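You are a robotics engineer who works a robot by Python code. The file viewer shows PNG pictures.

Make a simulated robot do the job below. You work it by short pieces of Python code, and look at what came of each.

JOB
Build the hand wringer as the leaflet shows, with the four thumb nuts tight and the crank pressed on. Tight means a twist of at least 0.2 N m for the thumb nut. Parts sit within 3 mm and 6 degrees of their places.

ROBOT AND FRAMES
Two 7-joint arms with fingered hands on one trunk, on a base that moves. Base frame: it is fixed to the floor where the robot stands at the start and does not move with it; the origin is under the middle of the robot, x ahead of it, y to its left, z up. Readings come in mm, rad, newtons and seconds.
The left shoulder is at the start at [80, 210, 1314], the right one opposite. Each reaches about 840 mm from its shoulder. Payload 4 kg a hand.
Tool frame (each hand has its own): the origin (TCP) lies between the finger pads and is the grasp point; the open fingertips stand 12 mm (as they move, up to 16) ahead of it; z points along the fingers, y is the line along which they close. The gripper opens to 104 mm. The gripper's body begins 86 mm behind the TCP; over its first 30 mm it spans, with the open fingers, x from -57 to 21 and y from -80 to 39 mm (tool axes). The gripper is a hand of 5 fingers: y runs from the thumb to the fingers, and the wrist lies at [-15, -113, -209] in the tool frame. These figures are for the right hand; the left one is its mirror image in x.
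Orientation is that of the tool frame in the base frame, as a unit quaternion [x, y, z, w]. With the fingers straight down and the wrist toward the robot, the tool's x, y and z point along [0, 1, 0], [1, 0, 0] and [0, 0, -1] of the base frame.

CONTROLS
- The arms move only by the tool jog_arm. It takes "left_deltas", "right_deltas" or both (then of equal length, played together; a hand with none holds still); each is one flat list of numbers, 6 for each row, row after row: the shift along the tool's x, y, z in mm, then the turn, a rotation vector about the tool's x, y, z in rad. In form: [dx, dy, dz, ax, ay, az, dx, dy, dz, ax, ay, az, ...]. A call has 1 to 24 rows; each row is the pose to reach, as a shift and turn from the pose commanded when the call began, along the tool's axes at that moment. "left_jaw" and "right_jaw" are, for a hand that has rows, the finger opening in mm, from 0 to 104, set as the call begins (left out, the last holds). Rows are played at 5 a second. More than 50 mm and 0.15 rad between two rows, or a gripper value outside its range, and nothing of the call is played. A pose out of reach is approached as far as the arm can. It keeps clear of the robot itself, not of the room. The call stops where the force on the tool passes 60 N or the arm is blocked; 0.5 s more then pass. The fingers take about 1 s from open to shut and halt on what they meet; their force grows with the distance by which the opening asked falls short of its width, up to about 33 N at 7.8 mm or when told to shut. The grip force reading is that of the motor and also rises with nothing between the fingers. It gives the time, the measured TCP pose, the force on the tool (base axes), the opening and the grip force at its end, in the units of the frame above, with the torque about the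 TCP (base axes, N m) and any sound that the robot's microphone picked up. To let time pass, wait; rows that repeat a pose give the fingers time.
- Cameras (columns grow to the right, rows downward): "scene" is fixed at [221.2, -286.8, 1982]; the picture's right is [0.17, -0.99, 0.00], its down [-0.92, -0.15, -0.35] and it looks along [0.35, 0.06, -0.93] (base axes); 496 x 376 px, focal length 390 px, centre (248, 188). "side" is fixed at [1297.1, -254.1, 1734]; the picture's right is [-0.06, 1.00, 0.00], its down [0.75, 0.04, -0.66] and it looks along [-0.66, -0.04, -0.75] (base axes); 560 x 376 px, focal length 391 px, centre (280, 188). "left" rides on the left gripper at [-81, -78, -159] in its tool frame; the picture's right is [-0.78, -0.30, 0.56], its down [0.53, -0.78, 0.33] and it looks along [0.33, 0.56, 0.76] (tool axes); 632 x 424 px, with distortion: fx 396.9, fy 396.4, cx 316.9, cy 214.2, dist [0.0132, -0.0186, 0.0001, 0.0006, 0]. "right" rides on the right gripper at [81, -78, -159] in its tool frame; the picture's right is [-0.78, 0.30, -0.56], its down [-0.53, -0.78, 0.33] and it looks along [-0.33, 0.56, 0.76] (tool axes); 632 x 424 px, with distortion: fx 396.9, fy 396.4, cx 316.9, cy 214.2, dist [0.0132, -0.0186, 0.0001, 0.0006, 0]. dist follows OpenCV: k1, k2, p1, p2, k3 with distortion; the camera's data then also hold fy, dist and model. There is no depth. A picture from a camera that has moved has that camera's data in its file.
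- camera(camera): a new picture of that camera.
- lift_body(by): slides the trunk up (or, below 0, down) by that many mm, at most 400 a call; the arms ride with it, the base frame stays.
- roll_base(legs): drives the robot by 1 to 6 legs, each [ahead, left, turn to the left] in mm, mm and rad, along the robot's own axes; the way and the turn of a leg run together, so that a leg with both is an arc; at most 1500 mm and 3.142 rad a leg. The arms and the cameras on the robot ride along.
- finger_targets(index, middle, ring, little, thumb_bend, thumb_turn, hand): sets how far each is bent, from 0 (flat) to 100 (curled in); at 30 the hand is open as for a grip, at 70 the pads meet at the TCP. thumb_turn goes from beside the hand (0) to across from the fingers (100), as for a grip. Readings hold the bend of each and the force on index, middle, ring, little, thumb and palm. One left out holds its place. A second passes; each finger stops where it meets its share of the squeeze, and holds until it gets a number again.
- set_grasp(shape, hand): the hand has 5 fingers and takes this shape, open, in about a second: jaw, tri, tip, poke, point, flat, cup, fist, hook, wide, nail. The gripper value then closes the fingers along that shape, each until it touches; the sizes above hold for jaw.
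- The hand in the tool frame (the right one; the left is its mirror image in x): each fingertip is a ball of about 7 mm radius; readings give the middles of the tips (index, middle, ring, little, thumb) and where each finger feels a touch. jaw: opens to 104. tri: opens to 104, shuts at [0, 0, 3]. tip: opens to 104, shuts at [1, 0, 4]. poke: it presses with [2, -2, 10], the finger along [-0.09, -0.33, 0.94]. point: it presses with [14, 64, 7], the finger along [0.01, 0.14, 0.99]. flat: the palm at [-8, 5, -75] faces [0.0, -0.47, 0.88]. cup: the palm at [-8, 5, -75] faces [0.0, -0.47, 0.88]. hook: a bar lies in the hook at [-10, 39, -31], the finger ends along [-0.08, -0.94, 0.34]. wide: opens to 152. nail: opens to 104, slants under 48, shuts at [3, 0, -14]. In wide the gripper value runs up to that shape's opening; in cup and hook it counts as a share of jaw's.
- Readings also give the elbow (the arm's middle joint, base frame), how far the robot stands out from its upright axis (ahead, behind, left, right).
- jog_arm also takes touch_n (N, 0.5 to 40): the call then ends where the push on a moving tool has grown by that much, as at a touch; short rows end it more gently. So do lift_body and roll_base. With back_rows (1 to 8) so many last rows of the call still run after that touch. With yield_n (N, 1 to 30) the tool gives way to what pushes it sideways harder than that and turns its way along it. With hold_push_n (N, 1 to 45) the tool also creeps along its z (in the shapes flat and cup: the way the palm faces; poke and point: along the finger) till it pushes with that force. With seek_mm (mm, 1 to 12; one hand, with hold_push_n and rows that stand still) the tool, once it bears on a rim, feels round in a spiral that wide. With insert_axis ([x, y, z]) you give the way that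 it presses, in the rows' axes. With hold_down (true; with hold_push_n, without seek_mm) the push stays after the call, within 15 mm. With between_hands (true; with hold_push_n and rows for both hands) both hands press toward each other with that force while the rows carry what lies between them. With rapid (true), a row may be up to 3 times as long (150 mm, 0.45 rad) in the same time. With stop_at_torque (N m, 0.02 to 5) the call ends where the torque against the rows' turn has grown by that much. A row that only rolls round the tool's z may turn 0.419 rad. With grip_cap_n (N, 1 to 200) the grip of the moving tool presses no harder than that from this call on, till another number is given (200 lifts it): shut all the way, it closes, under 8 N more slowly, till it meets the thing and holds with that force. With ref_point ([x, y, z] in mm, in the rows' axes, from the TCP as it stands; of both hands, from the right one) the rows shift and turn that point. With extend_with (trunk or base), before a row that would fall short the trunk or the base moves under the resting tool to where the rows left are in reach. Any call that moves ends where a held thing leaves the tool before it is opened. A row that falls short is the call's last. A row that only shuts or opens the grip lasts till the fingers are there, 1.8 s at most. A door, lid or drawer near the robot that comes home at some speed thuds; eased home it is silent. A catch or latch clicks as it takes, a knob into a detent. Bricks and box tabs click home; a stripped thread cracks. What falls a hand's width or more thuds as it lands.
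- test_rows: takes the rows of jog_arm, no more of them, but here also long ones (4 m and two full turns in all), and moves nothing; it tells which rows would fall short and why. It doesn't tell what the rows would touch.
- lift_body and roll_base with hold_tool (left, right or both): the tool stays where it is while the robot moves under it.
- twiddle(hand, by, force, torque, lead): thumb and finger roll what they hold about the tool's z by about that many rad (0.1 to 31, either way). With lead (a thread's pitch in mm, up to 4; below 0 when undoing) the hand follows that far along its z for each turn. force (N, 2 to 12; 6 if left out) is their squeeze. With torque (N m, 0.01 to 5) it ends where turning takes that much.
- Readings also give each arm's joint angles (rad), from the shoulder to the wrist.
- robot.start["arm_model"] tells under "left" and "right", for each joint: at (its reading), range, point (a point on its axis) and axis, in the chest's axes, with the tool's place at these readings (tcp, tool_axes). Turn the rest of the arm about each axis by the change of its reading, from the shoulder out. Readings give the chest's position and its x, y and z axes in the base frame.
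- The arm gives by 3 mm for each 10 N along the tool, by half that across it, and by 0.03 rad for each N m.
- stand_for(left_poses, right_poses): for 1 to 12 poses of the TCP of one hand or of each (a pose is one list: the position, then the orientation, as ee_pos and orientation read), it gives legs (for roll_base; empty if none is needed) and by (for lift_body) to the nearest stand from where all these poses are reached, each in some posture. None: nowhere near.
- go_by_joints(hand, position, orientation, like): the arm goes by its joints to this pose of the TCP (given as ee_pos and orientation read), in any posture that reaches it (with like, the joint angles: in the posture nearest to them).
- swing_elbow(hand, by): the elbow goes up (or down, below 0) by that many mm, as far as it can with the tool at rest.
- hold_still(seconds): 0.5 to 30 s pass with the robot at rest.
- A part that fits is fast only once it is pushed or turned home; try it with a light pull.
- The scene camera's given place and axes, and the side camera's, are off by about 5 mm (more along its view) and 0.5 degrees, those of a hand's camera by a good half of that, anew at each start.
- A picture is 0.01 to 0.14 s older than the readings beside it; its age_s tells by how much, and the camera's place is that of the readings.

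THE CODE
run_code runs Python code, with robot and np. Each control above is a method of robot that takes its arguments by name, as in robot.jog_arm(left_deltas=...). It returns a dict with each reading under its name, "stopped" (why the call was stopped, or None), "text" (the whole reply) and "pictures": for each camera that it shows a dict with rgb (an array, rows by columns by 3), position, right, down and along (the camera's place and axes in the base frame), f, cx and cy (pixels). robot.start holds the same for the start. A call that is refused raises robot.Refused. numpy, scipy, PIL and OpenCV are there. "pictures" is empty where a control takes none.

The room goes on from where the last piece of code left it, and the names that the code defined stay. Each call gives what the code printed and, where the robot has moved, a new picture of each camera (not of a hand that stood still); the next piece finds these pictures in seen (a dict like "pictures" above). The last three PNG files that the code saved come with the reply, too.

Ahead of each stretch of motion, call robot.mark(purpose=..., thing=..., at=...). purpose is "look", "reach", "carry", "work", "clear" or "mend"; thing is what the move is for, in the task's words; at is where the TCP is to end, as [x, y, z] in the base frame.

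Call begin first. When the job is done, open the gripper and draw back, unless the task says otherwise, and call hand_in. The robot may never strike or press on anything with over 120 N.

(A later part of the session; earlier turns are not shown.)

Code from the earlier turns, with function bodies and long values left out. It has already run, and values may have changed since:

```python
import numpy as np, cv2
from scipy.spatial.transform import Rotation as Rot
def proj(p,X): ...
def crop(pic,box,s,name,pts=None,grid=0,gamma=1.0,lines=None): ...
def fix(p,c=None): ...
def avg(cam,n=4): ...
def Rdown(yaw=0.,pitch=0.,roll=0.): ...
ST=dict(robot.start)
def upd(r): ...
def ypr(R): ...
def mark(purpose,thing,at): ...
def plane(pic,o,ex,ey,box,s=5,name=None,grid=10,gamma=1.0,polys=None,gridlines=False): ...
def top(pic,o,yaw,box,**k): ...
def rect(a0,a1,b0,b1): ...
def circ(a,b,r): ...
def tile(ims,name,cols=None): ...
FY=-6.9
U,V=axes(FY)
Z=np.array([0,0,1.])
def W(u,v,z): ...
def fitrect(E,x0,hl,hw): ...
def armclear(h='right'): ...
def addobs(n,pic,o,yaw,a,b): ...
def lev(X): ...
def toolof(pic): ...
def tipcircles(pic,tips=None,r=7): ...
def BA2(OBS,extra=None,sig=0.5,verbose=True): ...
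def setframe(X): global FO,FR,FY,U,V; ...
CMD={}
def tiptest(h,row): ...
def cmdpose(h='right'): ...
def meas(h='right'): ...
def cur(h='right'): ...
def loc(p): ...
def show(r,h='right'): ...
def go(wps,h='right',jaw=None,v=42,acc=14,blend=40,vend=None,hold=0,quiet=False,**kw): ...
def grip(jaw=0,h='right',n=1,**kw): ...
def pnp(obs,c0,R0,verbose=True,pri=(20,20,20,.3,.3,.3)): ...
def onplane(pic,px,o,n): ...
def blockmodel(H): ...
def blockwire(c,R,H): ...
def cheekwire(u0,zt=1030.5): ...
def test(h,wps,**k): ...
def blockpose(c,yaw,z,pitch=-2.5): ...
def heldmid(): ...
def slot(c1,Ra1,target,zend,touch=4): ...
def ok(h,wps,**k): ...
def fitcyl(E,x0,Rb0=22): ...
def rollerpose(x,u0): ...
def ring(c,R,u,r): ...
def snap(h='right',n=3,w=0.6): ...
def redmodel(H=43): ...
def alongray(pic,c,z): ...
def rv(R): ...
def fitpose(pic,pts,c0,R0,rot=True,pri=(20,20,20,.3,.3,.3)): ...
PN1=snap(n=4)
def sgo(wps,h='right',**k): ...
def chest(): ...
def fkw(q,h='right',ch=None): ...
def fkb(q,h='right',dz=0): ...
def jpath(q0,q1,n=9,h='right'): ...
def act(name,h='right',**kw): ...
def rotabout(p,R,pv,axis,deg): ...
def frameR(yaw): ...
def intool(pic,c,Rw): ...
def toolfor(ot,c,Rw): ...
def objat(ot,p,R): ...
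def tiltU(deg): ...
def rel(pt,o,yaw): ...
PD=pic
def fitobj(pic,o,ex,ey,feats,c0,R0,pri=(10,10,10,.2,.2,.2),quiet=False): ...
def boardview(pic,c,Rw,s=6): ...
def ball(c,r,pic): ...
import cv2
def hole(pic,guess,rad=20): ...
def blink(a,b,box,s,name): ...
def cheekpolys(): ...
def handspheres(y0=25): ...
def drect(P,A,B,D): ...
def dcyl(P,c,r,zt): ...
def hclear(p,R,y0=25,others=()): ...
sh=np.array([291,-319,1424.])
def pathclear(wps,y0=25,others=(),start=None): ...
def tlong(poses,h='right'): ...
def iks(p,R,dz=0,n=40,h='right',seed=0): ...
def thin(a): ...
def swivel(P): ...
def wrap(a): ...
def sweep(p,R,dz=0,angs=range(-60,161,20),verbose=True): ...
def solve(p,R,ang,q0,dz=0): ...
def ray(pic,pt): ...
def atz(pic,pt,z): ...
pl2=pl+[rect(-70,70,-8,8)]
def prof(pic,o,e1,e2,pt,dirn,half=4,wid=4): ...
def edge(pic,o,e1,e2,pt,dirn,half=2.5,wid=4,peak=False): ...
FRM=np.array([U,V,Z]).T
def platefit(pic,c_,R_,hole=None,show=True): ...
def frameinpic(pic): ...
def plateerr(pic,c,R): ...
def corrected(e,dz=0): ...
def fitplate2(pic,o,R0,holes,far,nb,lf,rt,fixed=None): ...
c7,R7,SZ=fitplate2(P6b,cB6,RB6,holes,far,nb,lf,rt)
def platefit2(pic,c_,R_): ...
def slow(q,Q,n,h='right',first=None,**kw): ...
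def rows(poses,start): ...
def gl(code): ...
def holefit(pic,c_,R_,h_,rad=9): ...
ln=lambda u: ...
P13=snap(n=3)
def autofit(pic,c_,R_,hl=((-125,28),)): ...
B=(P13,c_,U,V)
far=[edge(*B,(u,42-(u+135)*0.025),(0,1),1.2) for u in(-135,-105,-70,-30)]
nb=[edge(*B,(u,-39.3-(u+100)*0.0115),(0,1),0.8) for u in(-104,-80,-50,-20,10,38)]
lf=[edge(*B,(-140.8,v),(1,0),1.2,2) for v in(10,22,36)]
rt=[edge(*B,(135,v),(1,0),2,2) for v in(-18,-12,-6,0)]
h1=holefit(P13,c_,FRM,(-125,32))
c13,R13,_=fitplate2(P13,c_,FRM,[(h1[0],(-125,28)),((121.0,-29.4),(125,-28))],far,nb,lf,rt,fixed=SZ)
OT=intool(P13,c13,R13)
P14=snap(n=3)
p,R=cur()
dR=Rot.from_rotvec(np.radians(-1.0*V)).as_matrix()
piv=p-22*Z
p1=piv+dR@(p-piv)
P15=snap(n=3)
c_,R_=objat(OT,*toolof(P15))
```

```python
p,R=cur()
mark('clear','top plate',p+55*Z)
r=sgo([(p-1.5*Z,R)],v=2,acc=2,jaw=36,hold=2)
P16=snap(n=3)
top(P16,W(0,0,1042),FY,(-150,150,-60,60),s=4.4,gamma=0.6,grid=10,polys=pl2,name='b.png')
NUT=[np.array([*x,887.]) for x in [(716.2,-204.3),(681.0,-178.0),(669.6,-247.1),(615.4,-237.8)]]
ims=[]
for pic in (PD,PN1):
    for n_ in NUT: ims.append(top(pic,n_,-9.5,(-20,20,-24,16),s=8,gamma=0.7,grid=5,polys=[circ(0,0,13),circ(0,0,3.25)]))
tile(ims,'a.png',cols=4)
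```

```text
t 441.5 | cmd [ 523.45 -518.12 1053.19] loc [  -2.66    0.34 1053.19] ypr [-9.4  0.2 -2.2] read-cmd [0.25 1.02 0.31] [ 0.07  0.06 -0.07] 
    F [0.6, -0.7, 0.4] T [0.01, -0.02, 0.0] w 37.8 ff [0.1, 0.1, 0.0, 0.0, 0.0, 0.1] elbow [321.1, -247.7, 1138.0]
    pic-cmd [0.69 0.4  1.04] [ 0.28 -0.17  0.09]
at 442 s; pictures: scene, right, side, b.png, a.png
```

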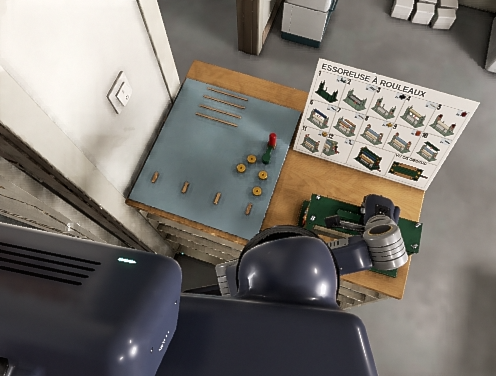

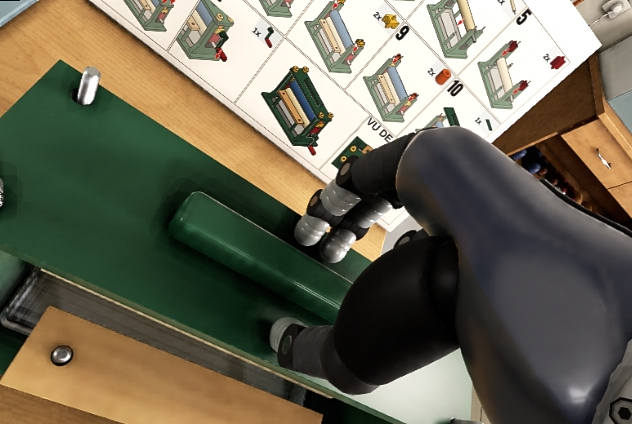

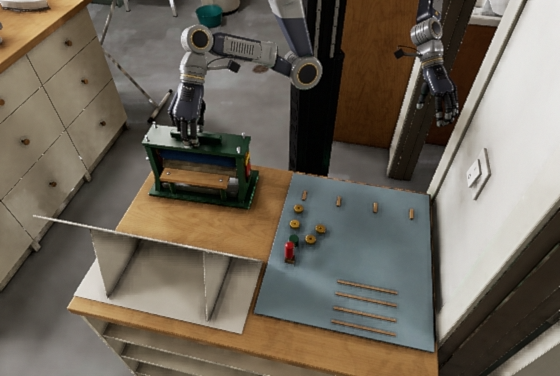

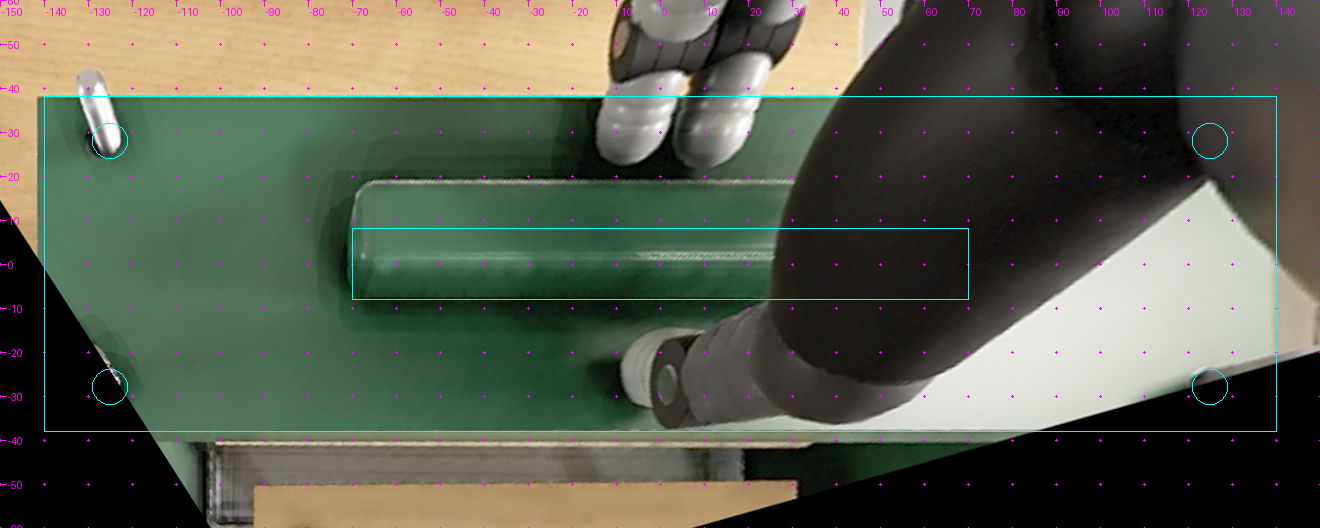

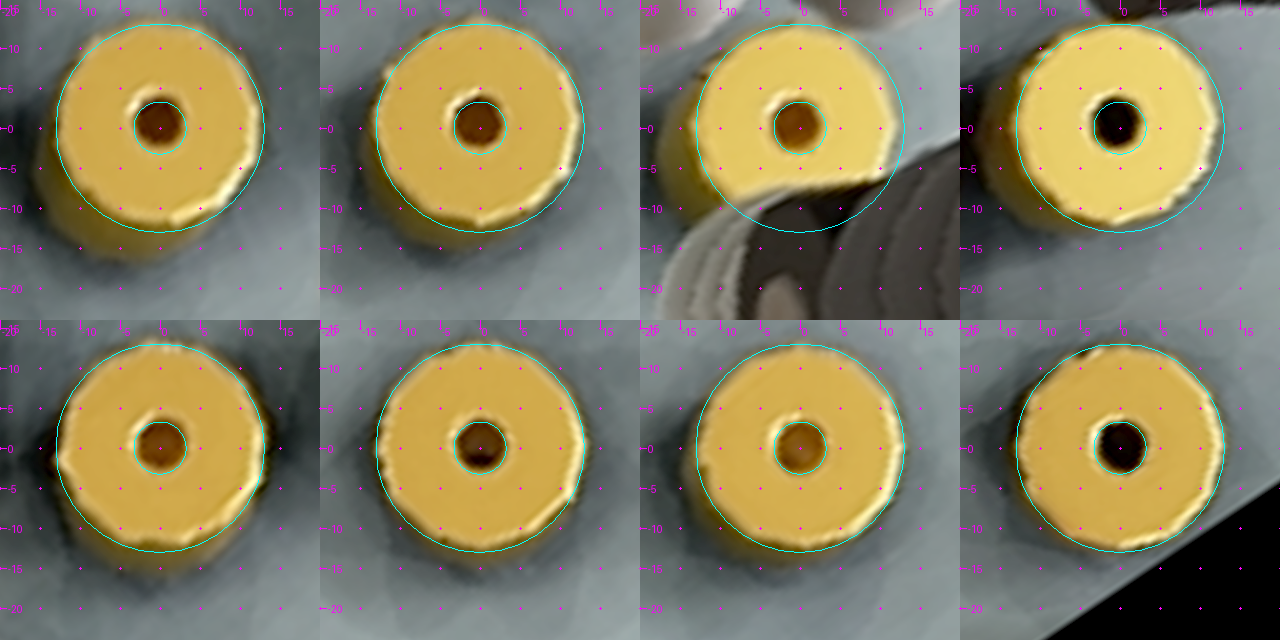

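```python
STUD={'NL':(-125,-28),'FL':(-125,28),'NR':(125,-28),'FR':(125,28)}
p,R=cur()
for k,(u,v) in STUD.items():
    for yaw in (35.5,5.5,-24.5,-54.5,-84.5):
        ch=[(p+[0,0,55],R),((620,-330,1090),Rdown((yaw-9)/2)),((650,-240,960),Rdown(yaw)),((650,-240,884),Rdown(yaw)),((650,-250,980),Rdown(yaw)),((600,-320,1095),Rdown(yaw)),(W(u,v,1092),Rdown(yaw)),(W(u,v,1055),Rdown(yaw)),(W(u,v,1055),Rdown(yaw-45))]
        t=tlong(ch).split('\n')[0]
        w=W(u,v,1055)+Rdown(yaw)@np.array([-15,-113,-209.])
        print(k,yaw,round(np.linalg.norm(w-sh)),t[:150])
```

```text
NL 35.5 259 every row is in reach
NL 5.5 217 every row is in reach
NL -24.5 198 every row is in reach
NL -54.5 213 every row is in reach
NL -84.5 253 every row is in reach
FL 35.5 295 every row is in reach
FL 5.5 252 every row is in reach
FL -24.5 235 every row is in reach
FL -54.5 253 every row is in reach
FL -84.5 297 every row is in reach
NR 35.5 444 every row is in reach
NR 5.5 391 every row is in reach
NR -24.5 340 every row is in reach
NR -54.5 309 every row is in reach
NR -84.5 312 every row is in reach
FR 35.5 466 every row is in reach
FR 5.5 412 every row is in reach
FR -24.5 363 every row is in reach
FR -54.5 338 every row is in reach
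FR -84.5 348 every row is in reach
at 442 s; pictures: scene, side
```

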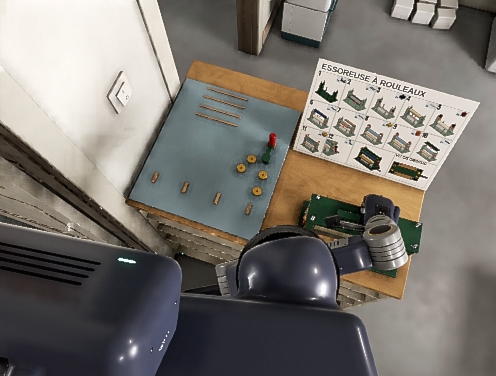

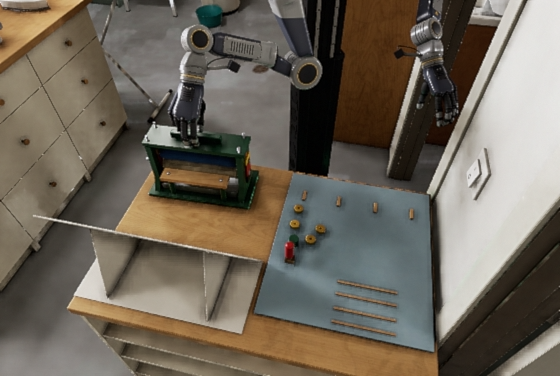

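```python
p,R=cur()
RN=Rdown(-54.5)
n0=np.array([615.4,-237.8,884.])
mark('reach','thumb nut',n0)
wps=[(p+[0,0,45],R,20),(np.array([590,-340,1095.]),Rdown(-35)),(n0+[0,-10,120],RN),(n0+[0,0,42],RN)]
r=sgo(wps)
r=act('set_grasp',shape='tip')
P=snap(); PN=P
top(P,n0,-9.5,(-30,30,-30,30),s=12,gamma=0.7,grid=5,polys=[circ(0,0,13),circ(0,0,3.25)],name='a.png')
print(ST['right_fingertips'],ST['right_joint angles'])
```

```text
t 444.7 | cmd [ 615.4 -237.8  926. ] loc [-291.75   59.18  926.  ] ypr [-54.5   0.    0. ] read-cmd [-1.   0.1 -0.6] [-0.22 -0.07  0.14] 
    F [-0.2, 0.5, 0.0] T [0.0, -0.02, -0.03] w 37.8 ff [0.0, 0.0, 0.0, 0.1, 0.0, 0.0] elbow [285.1, -67.0, 1270.5]
t 445.6 | cmd [ 615.4 -237.8  926. ] loc [-291.75   59.18  926.  ] ypr [-54.5   0.    0. ] read-cmd [-1.   0.1 -0.2] [-0.22 -0.07  0.14] 
    F [0.0, 0.0, 0.0] T [0.0, 0.01, -0.01] w 98.8 ff [0.0, 0.0, 0.0, 0.0, 0.0, 0.0] elbow [281.3, -63.1, 1269.6]
    pic-cmd [-0.06  0.39 -0.04] [-0.2  -0.19  0.36]
[[1.0, 58.6, 3.3], [-8.7, -3.6, -42.5], [-25.5, -6.5, -54.6], [-35.5, -7.7, -62.4], [-0.5, -59.4, 2.1]] [-1.192, 0.983, 2.133, 1.478, -1.625, -0.632, 1.14]
at 446 s; pictures: scene, right, side, a.png
```

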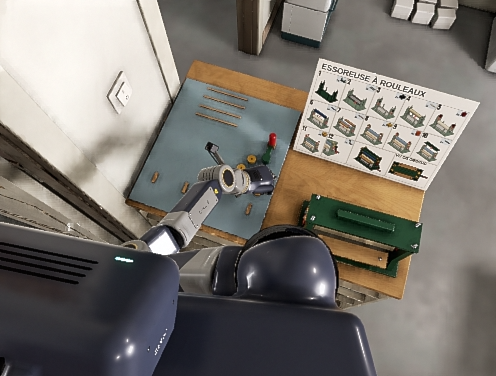

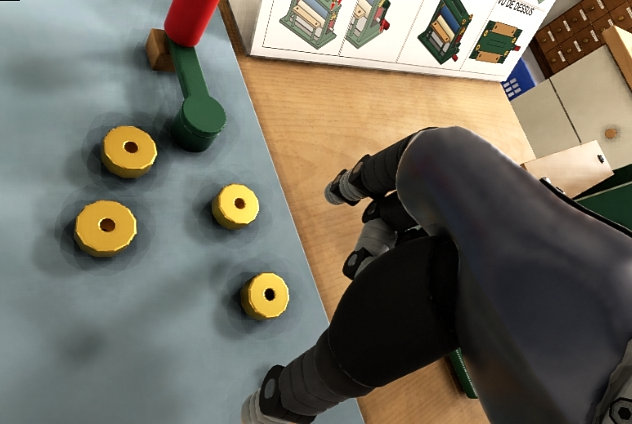

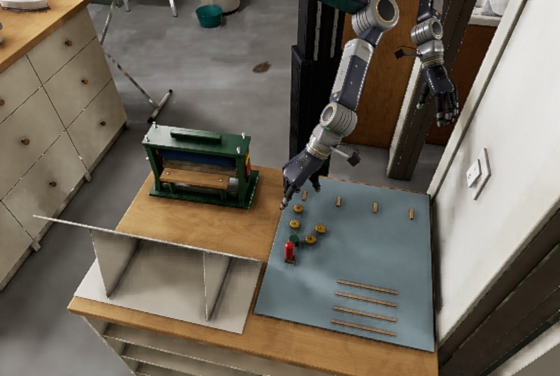

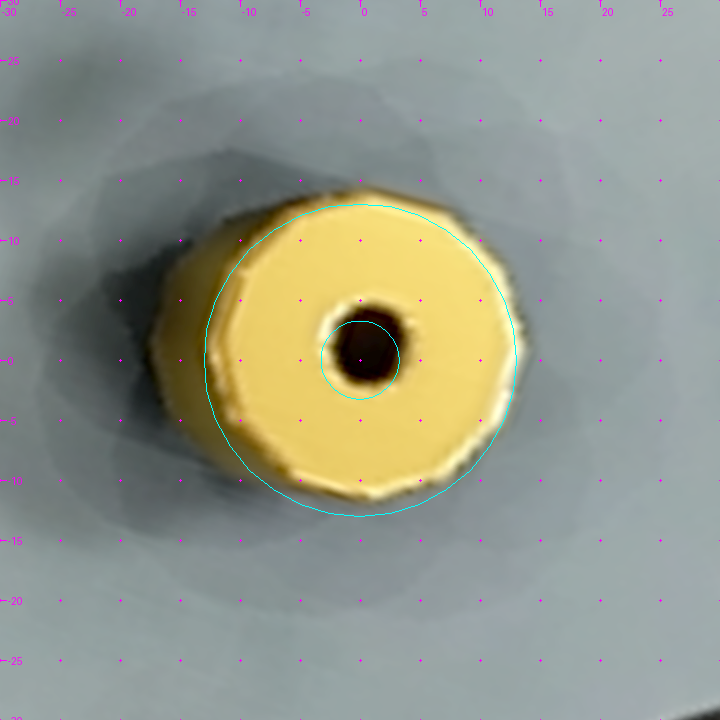

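```python
def nutfit(pic,c_,rad=19):
    "hole centre of a brass nut on the level plane through c_"
    pf=fix(pic); s=np.arange(-7,7+.01,.1); X,Y=np.meshgrid(s,s)
    Pw=c_+X[...,None]*np.array([1,0,0.])+Y[...,None]*np.array([0,1.,0])
    px=proj(pf,Pw.reshape(-1,3)).reshape(*X.shape,2).astype('float32')
    im=cv2.remap(pic['rgb'].astype('float32'),px[...,0],px[...,1],cv2.INTER_CUBIC)
    g=im[...,1]; m=g<0.62*np.percentile(g,70)
    from scipy import ndimage as ni
    lab,n=ni.label(ni.binary_fill_holes(m)); k=1+np.argmax(ni.sum(m,lab,range(1,n+1))); m=lab==k
    return c_+np.array([X[m].mean(),Y[m].mean(),0]),2*np.sqrt(m.sum()*.01/np.pi)
def trian(obs):
    A_=np.zeros((3,3)); b_=np.zeros(3)
    for pic,pt in obs:
        c,d=ray(pic,pt); M=np.eye(3)-np.outer(d,d); A_+=M; b_+=M@c
    return np.linalg.solve(A_,b_)
NUTS=[]
for n_ in NUT:
    obs=[(pic,nutfit(pic,np.r_[n_[:2],886 if pic is not PN else 884])[0]) for pic in (PD,PN1,PN)]
    print(trian(obs),nutfit(PN,np.r_[n_[:2],884]))
    NUTS.append(nutfit(PN,np.r_[n_[:2],884])[0])
cam=fix(PN)['position']; print(cam)
ims=[]
for n_ in NUTS:
    d=n_-cam; d[2]=0; d/=np.linalg.norm(d); e1=np.cross(d,Z)
    ims.append(plane(PN,n_,e1,d,(-18,18,-26,16),s=9,gamma=0.5,grid=5,polys=[circ(0,0,13)])); print(np.linalg.norm((n_-cam)[:2]))
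tile(ims,'a.png')
```

```text
[ 717.38 -204.09  886.44] (array([ 718.79, -205.08,  884.  ]), np.float64(6.578556994170392))
[ 682.23 -177.81  885.99] (array([ 683.21, -178.43,  884.  ]), np.float64(6.604633737205014))
[ 670.75 -247.21  885.1 ] (array([ 671.36, -248.02,  884.  ]), np.float64(6.893279321884198))
[ 616.44 -238.49  884.07] (array([ 616.78, -238.74,  884.  ]), np.float64(6.891432000580255))
[ 631.84 -126.36 1082.55]
117.29012697323873
73.15242287117339
127.91664490071044
113.3878507483092
at 446 s; pictures: a.png
```

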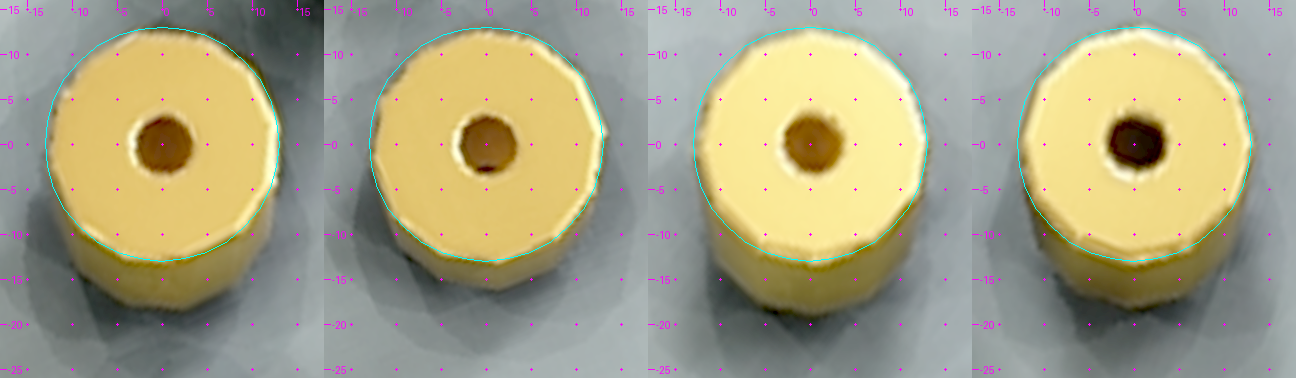

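```python
NUTS=[atz(PN,n_,885.5) for n_ in NUTS]; print(NUTS)
p,R=cur(); off=toolof(PN)[0]-p; off[2]=0
g=np.r_[NUTS[3][:2],883.4]-R@np.array([0.4,0,0])-off
r=sgo([(g+[0,0,16],R,8),(g,R)],v=12,acc=6,touch_n=5,jaw=38)
if not r['stopped']:
    r=grip(10,grip_cap_n=9)
P=snap(); PG=P
top(P,NUTS[3],-54.5,(-30,30,-30,30),s=12,gamma=0.7,grid=5,polys=[circ(0,0,13),circ(0,0,3.25)],name='a.png')
crop(P,(200,180,420,380),4,'b.png',gamma=0.7)
print(ST['right_touch'])
```

```text
[array([ 718.13, -204.48,  885.5 ]), array([ 682.83, -178.04,  885.5 ]), array([ 671.06, -247.1 ,  885.5 ]), array([ 616.9 , -237.89,  885.5 ])]
t 447.7 | cmd [ 616.61 -238.36  883.4 ] loc [-291.34   60.45  883.4 ] ypr [-54.5   0.    0. ] read-cmd [-0.21  1.66 -0.5 ] [-0.22 -0.07  0.14] 
    F [0.0, 0.3, 0.4] T [0.02, -0.02, -0.02] w 36.9 ff [0.1, 0.0, 0.0, 0.0, 0.0, 0.0] elbow [284.2, -84.9, 1243.0]
t 448.8 | cmd [ 616.61 -238.36  883.4 ] loc [-291.34   60.45  883.4 ] ypr [-54.5   0.    0. ] read-cmd [-0.31  1.76 -0.5 ] [-0.22 -0.07  0.14] 
    F [0.6, 0.2, 0.6] T [-0.01, 0.0, -0.01] w 21.3 ff [7.8, 0.0, 0.0, 0.0, 7.7, 0.0] elbow [287.2, -85.6, 1246.1]
    tips [[-0.8, 17.0, 3.8], [-9.2, -3.1, -51.7], [-25.3, -7.0, -60.4], [-35.6, -7.9, -65.3], [0.4, -18.4, 3.5]] [62.0, 96.0, 98.0, 99.0, 61.0, 100.0]
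    pic-cmd [-1.08 -0.18  0.3 ] [-0.18 -0.25  0.32]
[[-0.2, 11.5, 3.3], None, None, None, [0.0, -13.1, 2.7]]
at 449 s; pictures: scene, right, side, a.png, b.png
```

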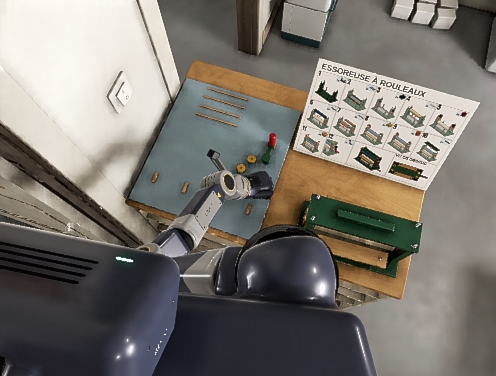

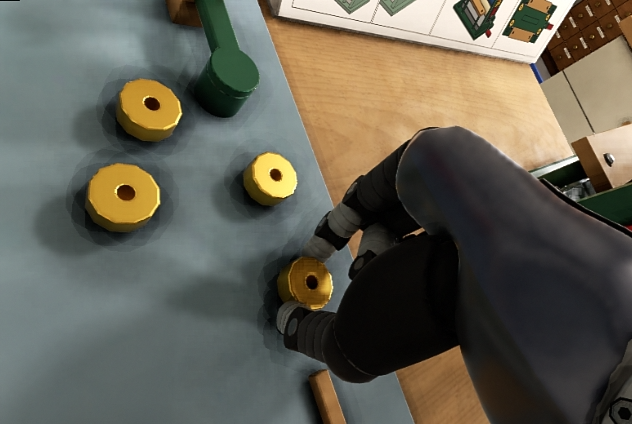

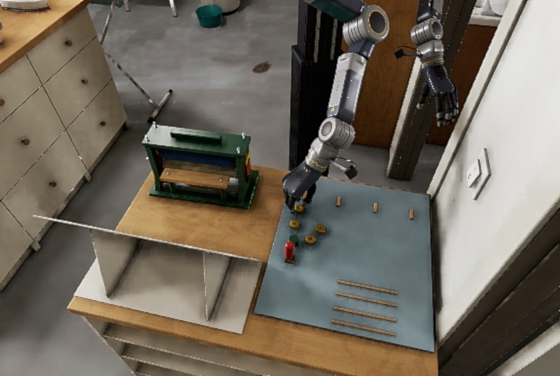

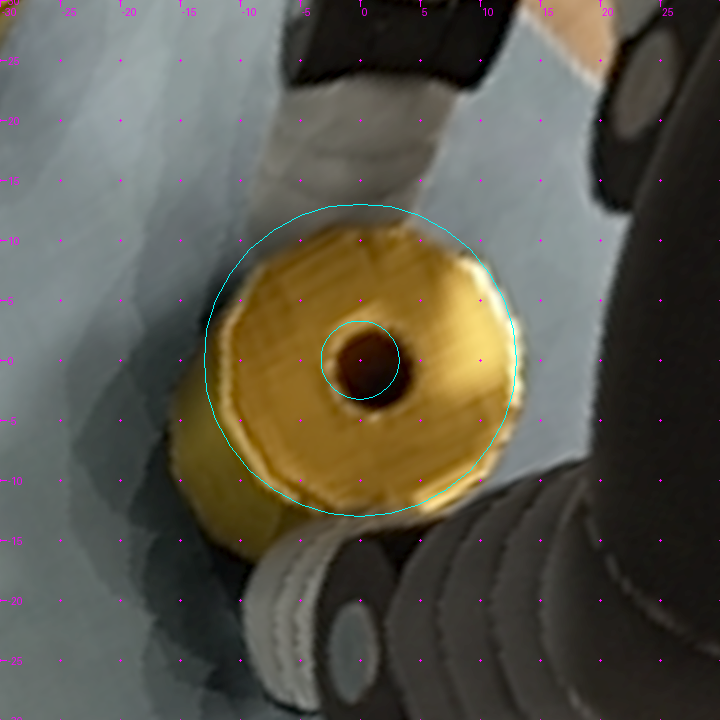

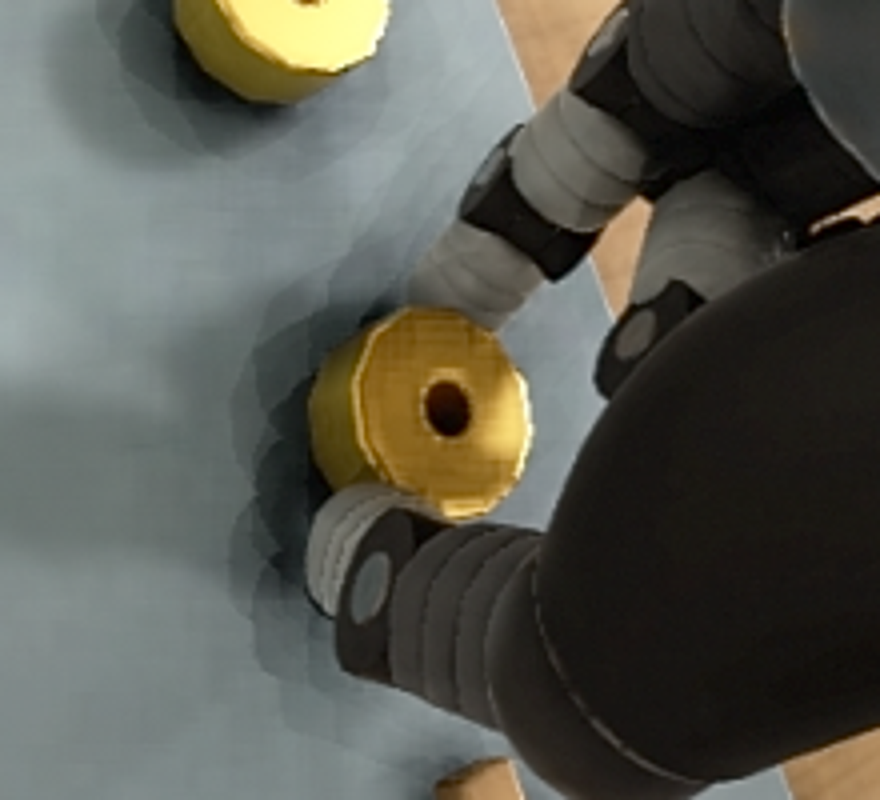

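```python
p,R=cur()
nt_=nutfit(PG,NUTS[3])[0]
OT=intool(PG,nt_,np.eye(3)); print(OT[0])
u0,v0=STUD['FR']
tg=W(u0,v0,1061+16+19)-R@OT[0]
wps=[(p+[0,0,40],R,20),(np.array([605,-290,1060.]),R),(W(-110,45,1108),R),(W(u0-30,v0+3,1104),R,30),(tg,R)]
mark('carry','thumb nut',W(u0,v0,1072))
r=sgo(wps,v=34,acc=9)
P=snap(); P1=P
blink(PG,P,(240,220,380,350),6,'c.png')
c,_=objat(OT,*toolof(P)); print(loc(c),loc(nutfit(P,c)[0]))
a=top(P,W(u0,v0,1061),FY,(-20,20,-20,20),s=15,gamma=0.7,grid=5,polys=[circ(0,0,3)])
b=top(P,W(u0,0,1042),FY,(-40,40,-45,45),s=6.66,gamma=0.7,grid=5,polys=[circ(0,28,4),circ(0,-28,4),rect(-60,14.7,-37.8,37.8)])
tile([a,b],'a.png')
print(ST['right_joint angles'],ST["right joints allow a turn about the tool's z of"])
```

```text
[ 0.13 -0.75 -1.92]
t 453.9 | cmd [ 536.46 -648.82 1094.08] loc [ 125.64   28.41 1094.08] ypr [-54.5   0.    0. ] read-cmd [0.34 0.32 0.42] [-0.11 -0.03 -0.22] 
    F [0.5, 0.0, -1.1] T [-0.05, -0.01, -0.03] w 20.0 ff [7.7, 0.0, 0.0, 0.1, 7.6, 0.0] elbow [504.5, -279.8, 1217.1]
    pic-cmd [-0.86  0.07  1.47] [-0.1  -0.2  -0.14]
[ 125.01   27.48 1096.88] [ 123.45   27.7  1096.88]
[0.248, 0.792, 1.543, 1.892, -0.396, -1.321, -0.728] [3.316, -1.222]
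at 454 s; pictures: scene, right, side, c.png, a.png
```

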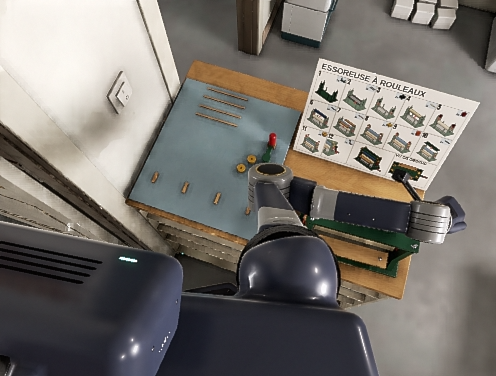

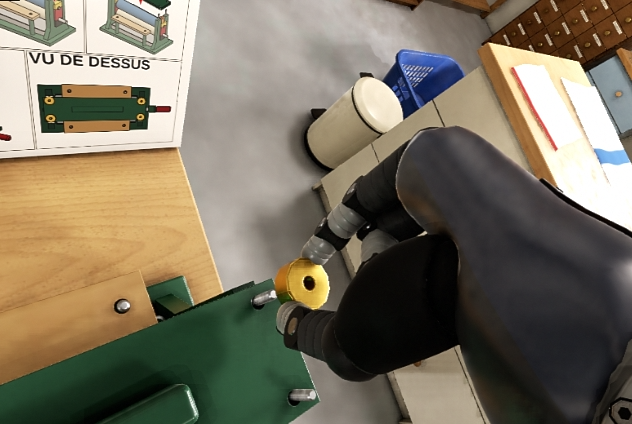

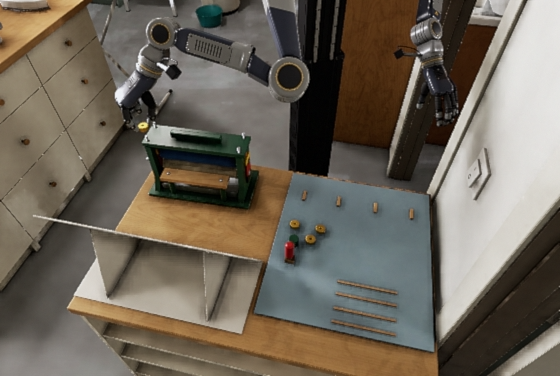

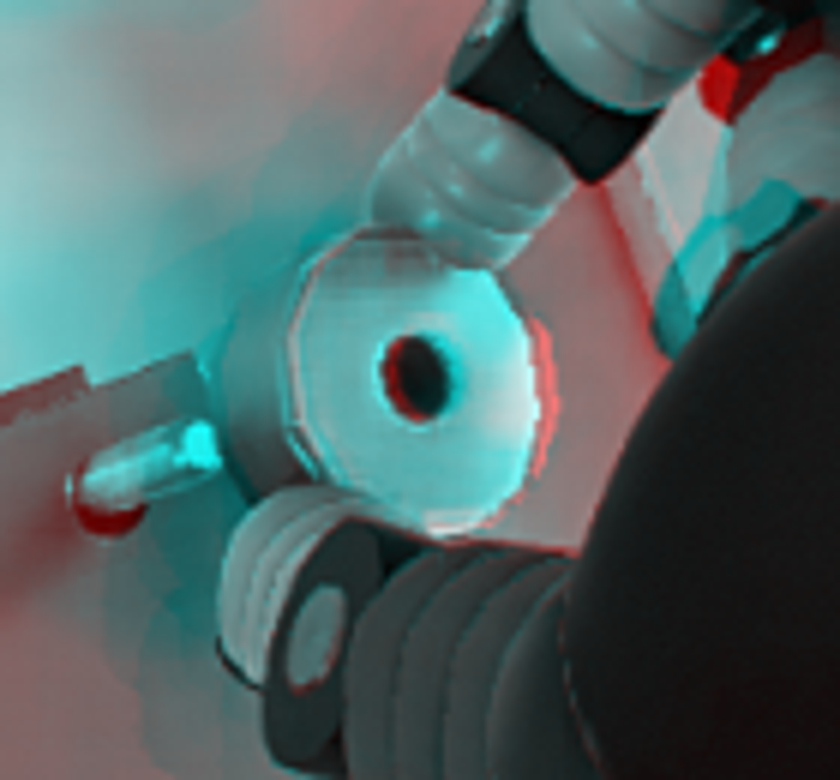

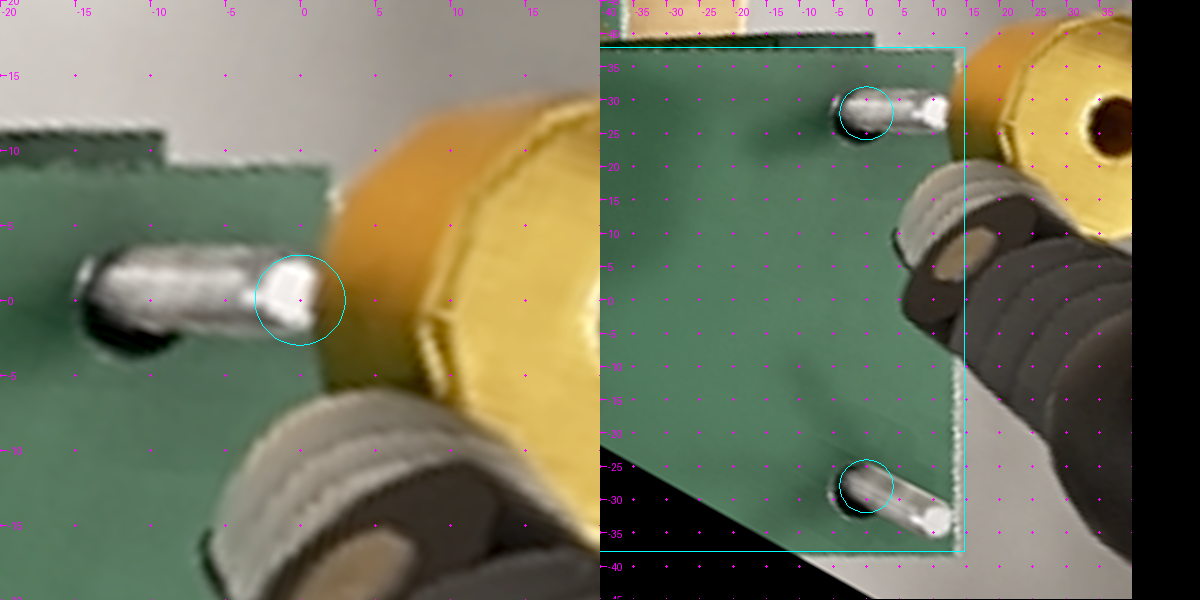

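```python
def nutwire(c,R,cam=None):
    L=[]
    for z,rr in ((0,12.3),(-1,13),(-11.5,13)):
        L.append(np.array([c+R@np.array([rr*np.cos(t),rr*np.sin(t),z]) for t in np.linspace(0,2*np.pi,49)]))
    L.append(np.array([c+R@np.array([3.3*np.cos(t),3.3*np.sin(t),0]) for t in np.linspace(0,2*np.pi,25)]))
    return L
def nutview(pic,c,R=np.eye(3),s=14):
    cam=fix(pic)['position']; d=c-cam; d[2]=0; d/=np.linalg.norm(d); e1=np.cross(d,Z)
    po=[]
    for l in nutwire(c,R):
        q=cam+(l-cam)*((c[2]-cam[2])/(l[:,2]-cam[2]))[:,None]-c
        po.append([(x@e1,x@d) for x in q])
    return plane(pic,c,e1,d,(-20,20,-24,18),s=s,gamma=0.6,grid=5,polys=po)
print(type(circ(0,0,1)),circ(0,0,1) if len(circ(0,0,1))<5 else circ(0,0,1)[:2],rect(0,1,0,1))
tile([nutview(PG,nt_),nutview(P1,c)],'a.png')
print(ST['right_fingertips'],ST['right_touch'])
```

```text
<class 'list'> [(np.float64(1.0), np.float64(0.0)), (np.float64(0.9807852804032304), np.float64(0.19509032201612825))] [(0, 0), (1, 0), (1, 1), (0, 1), (0, 0)]
[[-0.8, 17.0, 3.8], [-8.1, -1.5, -59.8], [-24.8, -3.9, -65.7], [-37.4, -5.8, -69.5], [0.4, -18.4, 3.5]] [[0.6, 11.6, 4.3], None, None, None, [0.9, -12.9, 3.1]]
at 454 s; pictures: a.png
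```

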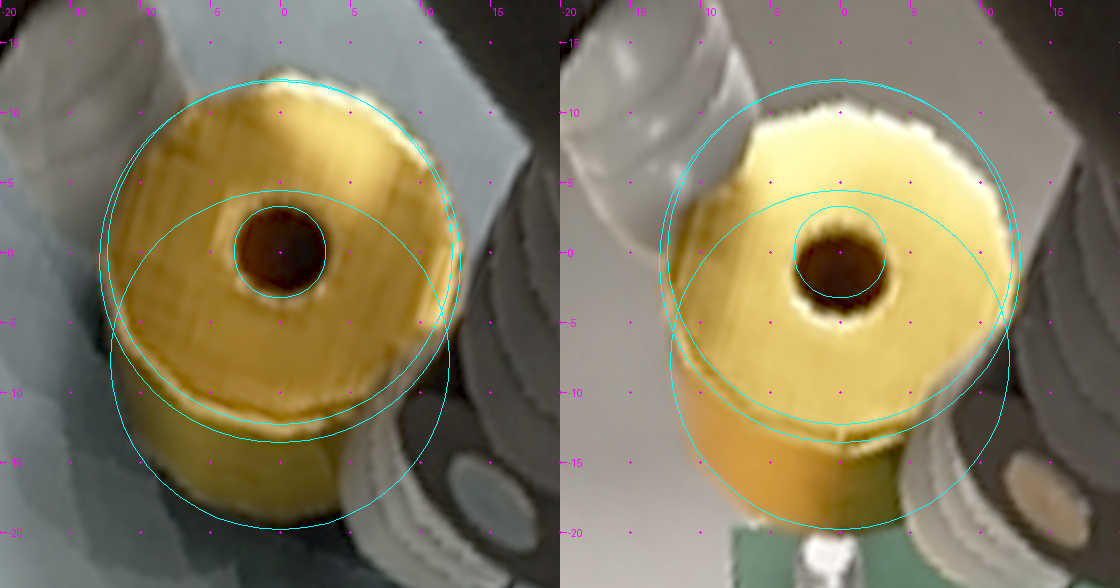

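```python
p,R=cur()
OT=intool(P1,W(125.0,27.6,1094.7),np.eye(3))
p1=p-0.9*U+1.0*V-6*Z; p2=p1-19*Z
r=sgo([(p1,R,1),(p2,R)],v=4.5,acc=3,touch_n=2.5)
P=snap(); P2=P
c,_=objat(OT,*toolof(P)); print(loc(c),loc(nutfit(P,c)[0]))
tile([nutview(P1,objat(OT,*toolof(P1))[0]),nutview(P2,c)],'a.png')
b=top(P,W(u0,0,1042),FY,(-40,40,-45,45),s=8,gamma=0.7,grid=5,polys=[circ(0,28,4),circ(0,-28,4),rect(-60,14.7,-37.8,37.8)],name='b.png')
```

```text
t 455.8 | cmd [ 537.46 -647.99 1075.  ] loc [ 124.7    29.31 1075.  ] ypr [-54.5   0.    0. ] read-cmd [1.14 2.09 0.5 ] [-0.11 -0.03 -0.22] 
    F [0.2, -0.5, 0.6] T [-0.05, -0.02, 0.03] w 21.6 ff [8.2, 0.0, 0.0, 0.0, 8.4, 0.0] elbow [496.9, -272.6, 1214.3]
   > stopped in row 7 (right hand): the force on the tool changed by as much as was asked; the commanded pose now lies on the row's line, as far along as the tool got
    pic-cmd [0.25 0.39 1.55] [-0.16 -0.23 -0.17]
[ 123.8    29.14 1075.68] [ 124.09   29.77 1075.68]
at 456 s; pictures: scene, right, side, a.png, b.png
```

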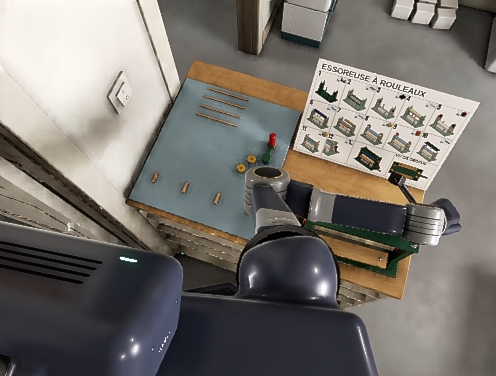

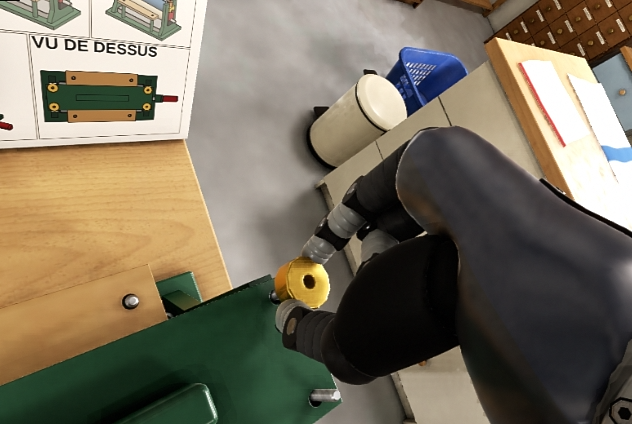

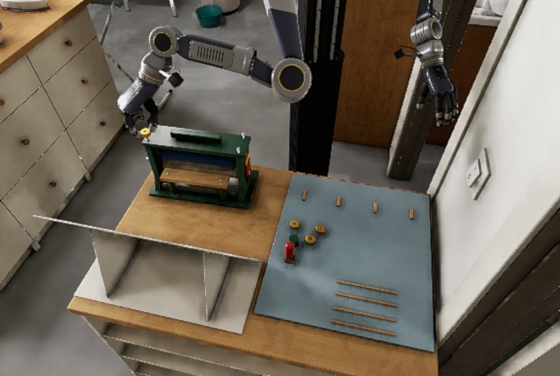

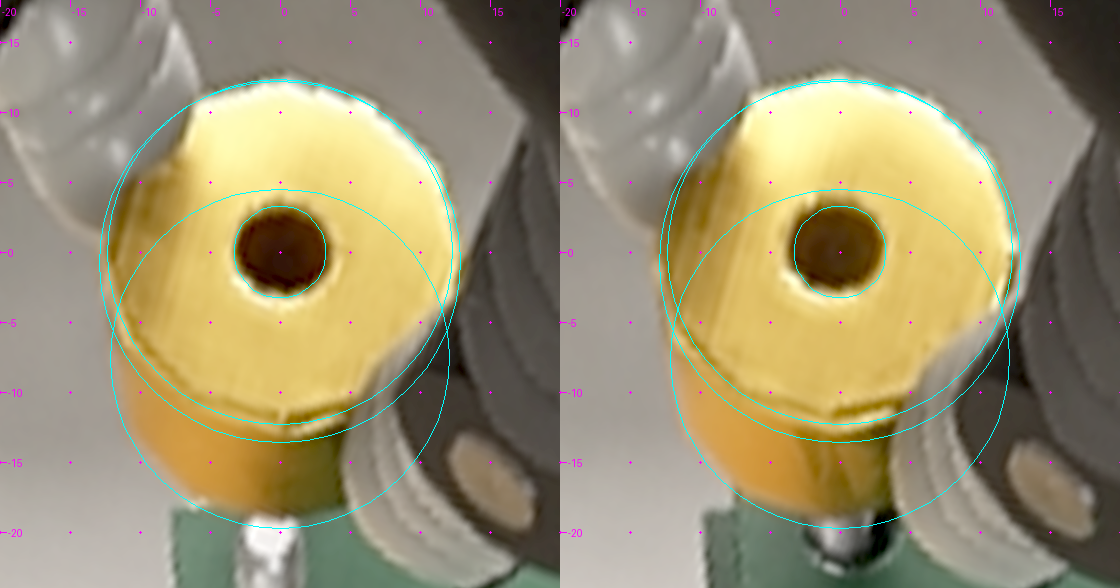

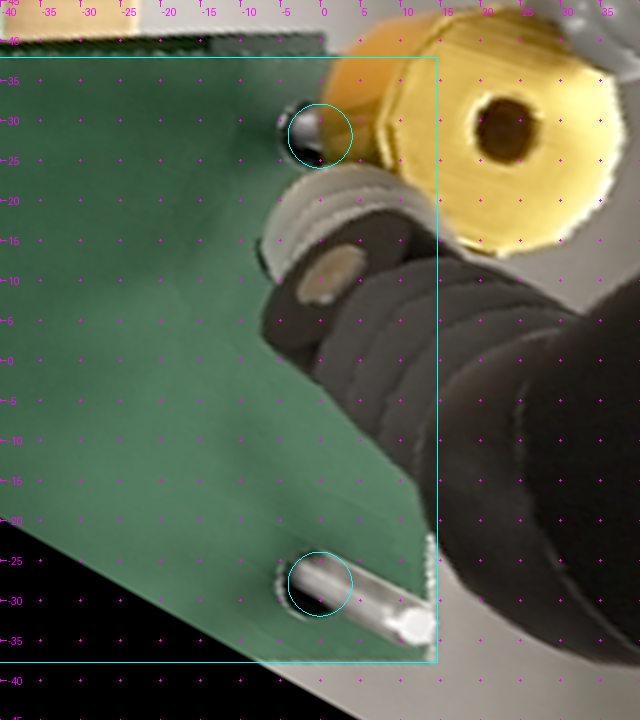

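```python
p,R=cur()
mark('work','thumb nut',p)
ctr=R@np.array([OT[0][0],OT[0][1],0])
def spin(ang,n,shift=np.zeros(3),lead=0,pre=0,post=0,**kw):
    "roll about the tool's z through the nut's axis"
    p,R=cur(); a=np.array([OT[0][0],OT[0][1],0.]); s=R.T@shift; out=[]
    seq=[0]*pre+[ang*(i+1)/n for i in range(n)]+[ang]*post
    for t in seq:
        Q=Rot.from_rotvec([0,0,t]).as_matrix()
        out+=list(s+a-Q@a+np.array([0,0,lead*t/2/np.pi]))+[0,0,t]
    out=[float(x) for x in out]
    r=robot.jog_arm(right_deltas=out,**kw); upd(r); CMD.clear(); 
    print([l for l in r['text'].split('\n') if ':' in l and not l.startswith(('left','right_','chest','stands','robot','trunk'))])
    print('pos',loc(np.array(r['right_ee_pos'])),ypr(meas()[1]),'F',r['right_ft_force'],'T',r['right_wrist_torque'],'w',r['right_grip_width'],r['right_finger forces'])
    return r
print(robot.test_rows(right_deltas=[0,0,0,0,0,0.4,0,0,0,0,0,0.8,0,0,0,0,0,1.2,0,0,0,0,0,1.6])['text'][:100])
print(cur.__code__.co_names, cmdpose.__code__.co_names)
for yaw in (-54.5,-80,-110,-140): print(yaw,hclear(p,Rdown(yaw)))
```

```text
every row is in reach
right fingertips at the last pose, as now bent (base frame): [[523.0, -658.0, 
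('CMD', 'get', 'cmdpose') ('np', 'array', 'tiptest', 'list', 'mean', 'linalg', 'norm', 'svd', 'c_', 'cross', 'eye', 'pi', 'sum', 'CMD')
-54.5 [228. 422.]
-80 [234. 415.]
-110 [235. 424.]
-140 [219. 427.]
at 456 s; pictures: scene, side
```

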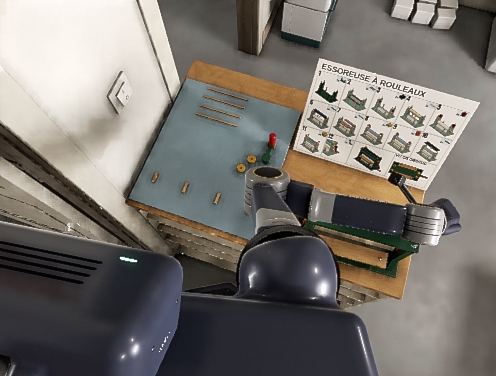

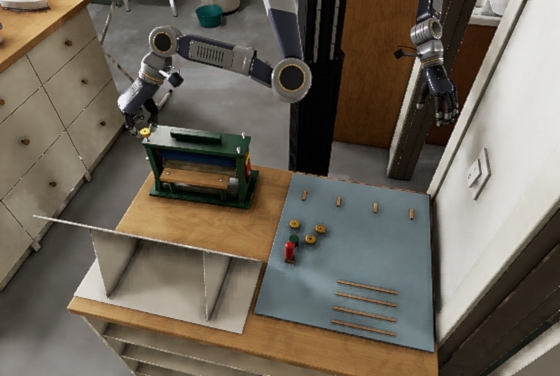

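```python
r=spin(0.0,4,shift=-0.6*V,hold_push_n=4)
P=snap(); P3=P
c,_=objat(OT,*toolof(P)); print(loc(c),loc(nutfit(P,c)[0]),loc(cur()[0]))
tile([nutview(P2,objat(OT,*toolof(P2))[0]),nutview(P3,c)],'a.png')
blink(P2,P3,(220,220,380,420),5,'c.png')
print(r['text'][-400:])
```

```text
['clock: 456.9', "right joints allow a turn about the tool's z of: [3.316, -2.443]"]
pos [ 122.33   29.87 1075.  ] [-54.7  -0.1  -0. ] F [0.3, -0.7, 4.1] T [-0.02, 0.0, 0.0] w 21.6 [8.6, 0.0, 0.0, 0.0, 8.4, 0.0]
    pic-cmd [ 0.13 -0.06  3.37] [-0.33 -0.28 -0.1 ]
[ 123.77   28.64 1074.77] [ 124.35   29.3  1074.77] [ 124.4    28.84 1073.  ]
 1.595, 1.862, -0.36, -1.265, -0.728]
right_elbow: [495.4, -272.9, 1212.8]
right joints allow a turn about the tool's z of: [3.316, -2.443]
trunk travel left (down, up): [-804.0, 36.0]
robot x, y, heading: [145.2, -148.5, 0.354]
stands out: [364.0, 270.0, 460.0, 645.0]
chest position: [147.2, -150.5, 1427.5]
chest axes: [[0.9388, 0.3445, -0.0008], [-0.3445, 0.9388, -0.0001], [0.0008, 0.0004, 1.0]]
at 457 s; pictures: scene, side, a.png, c.png
```

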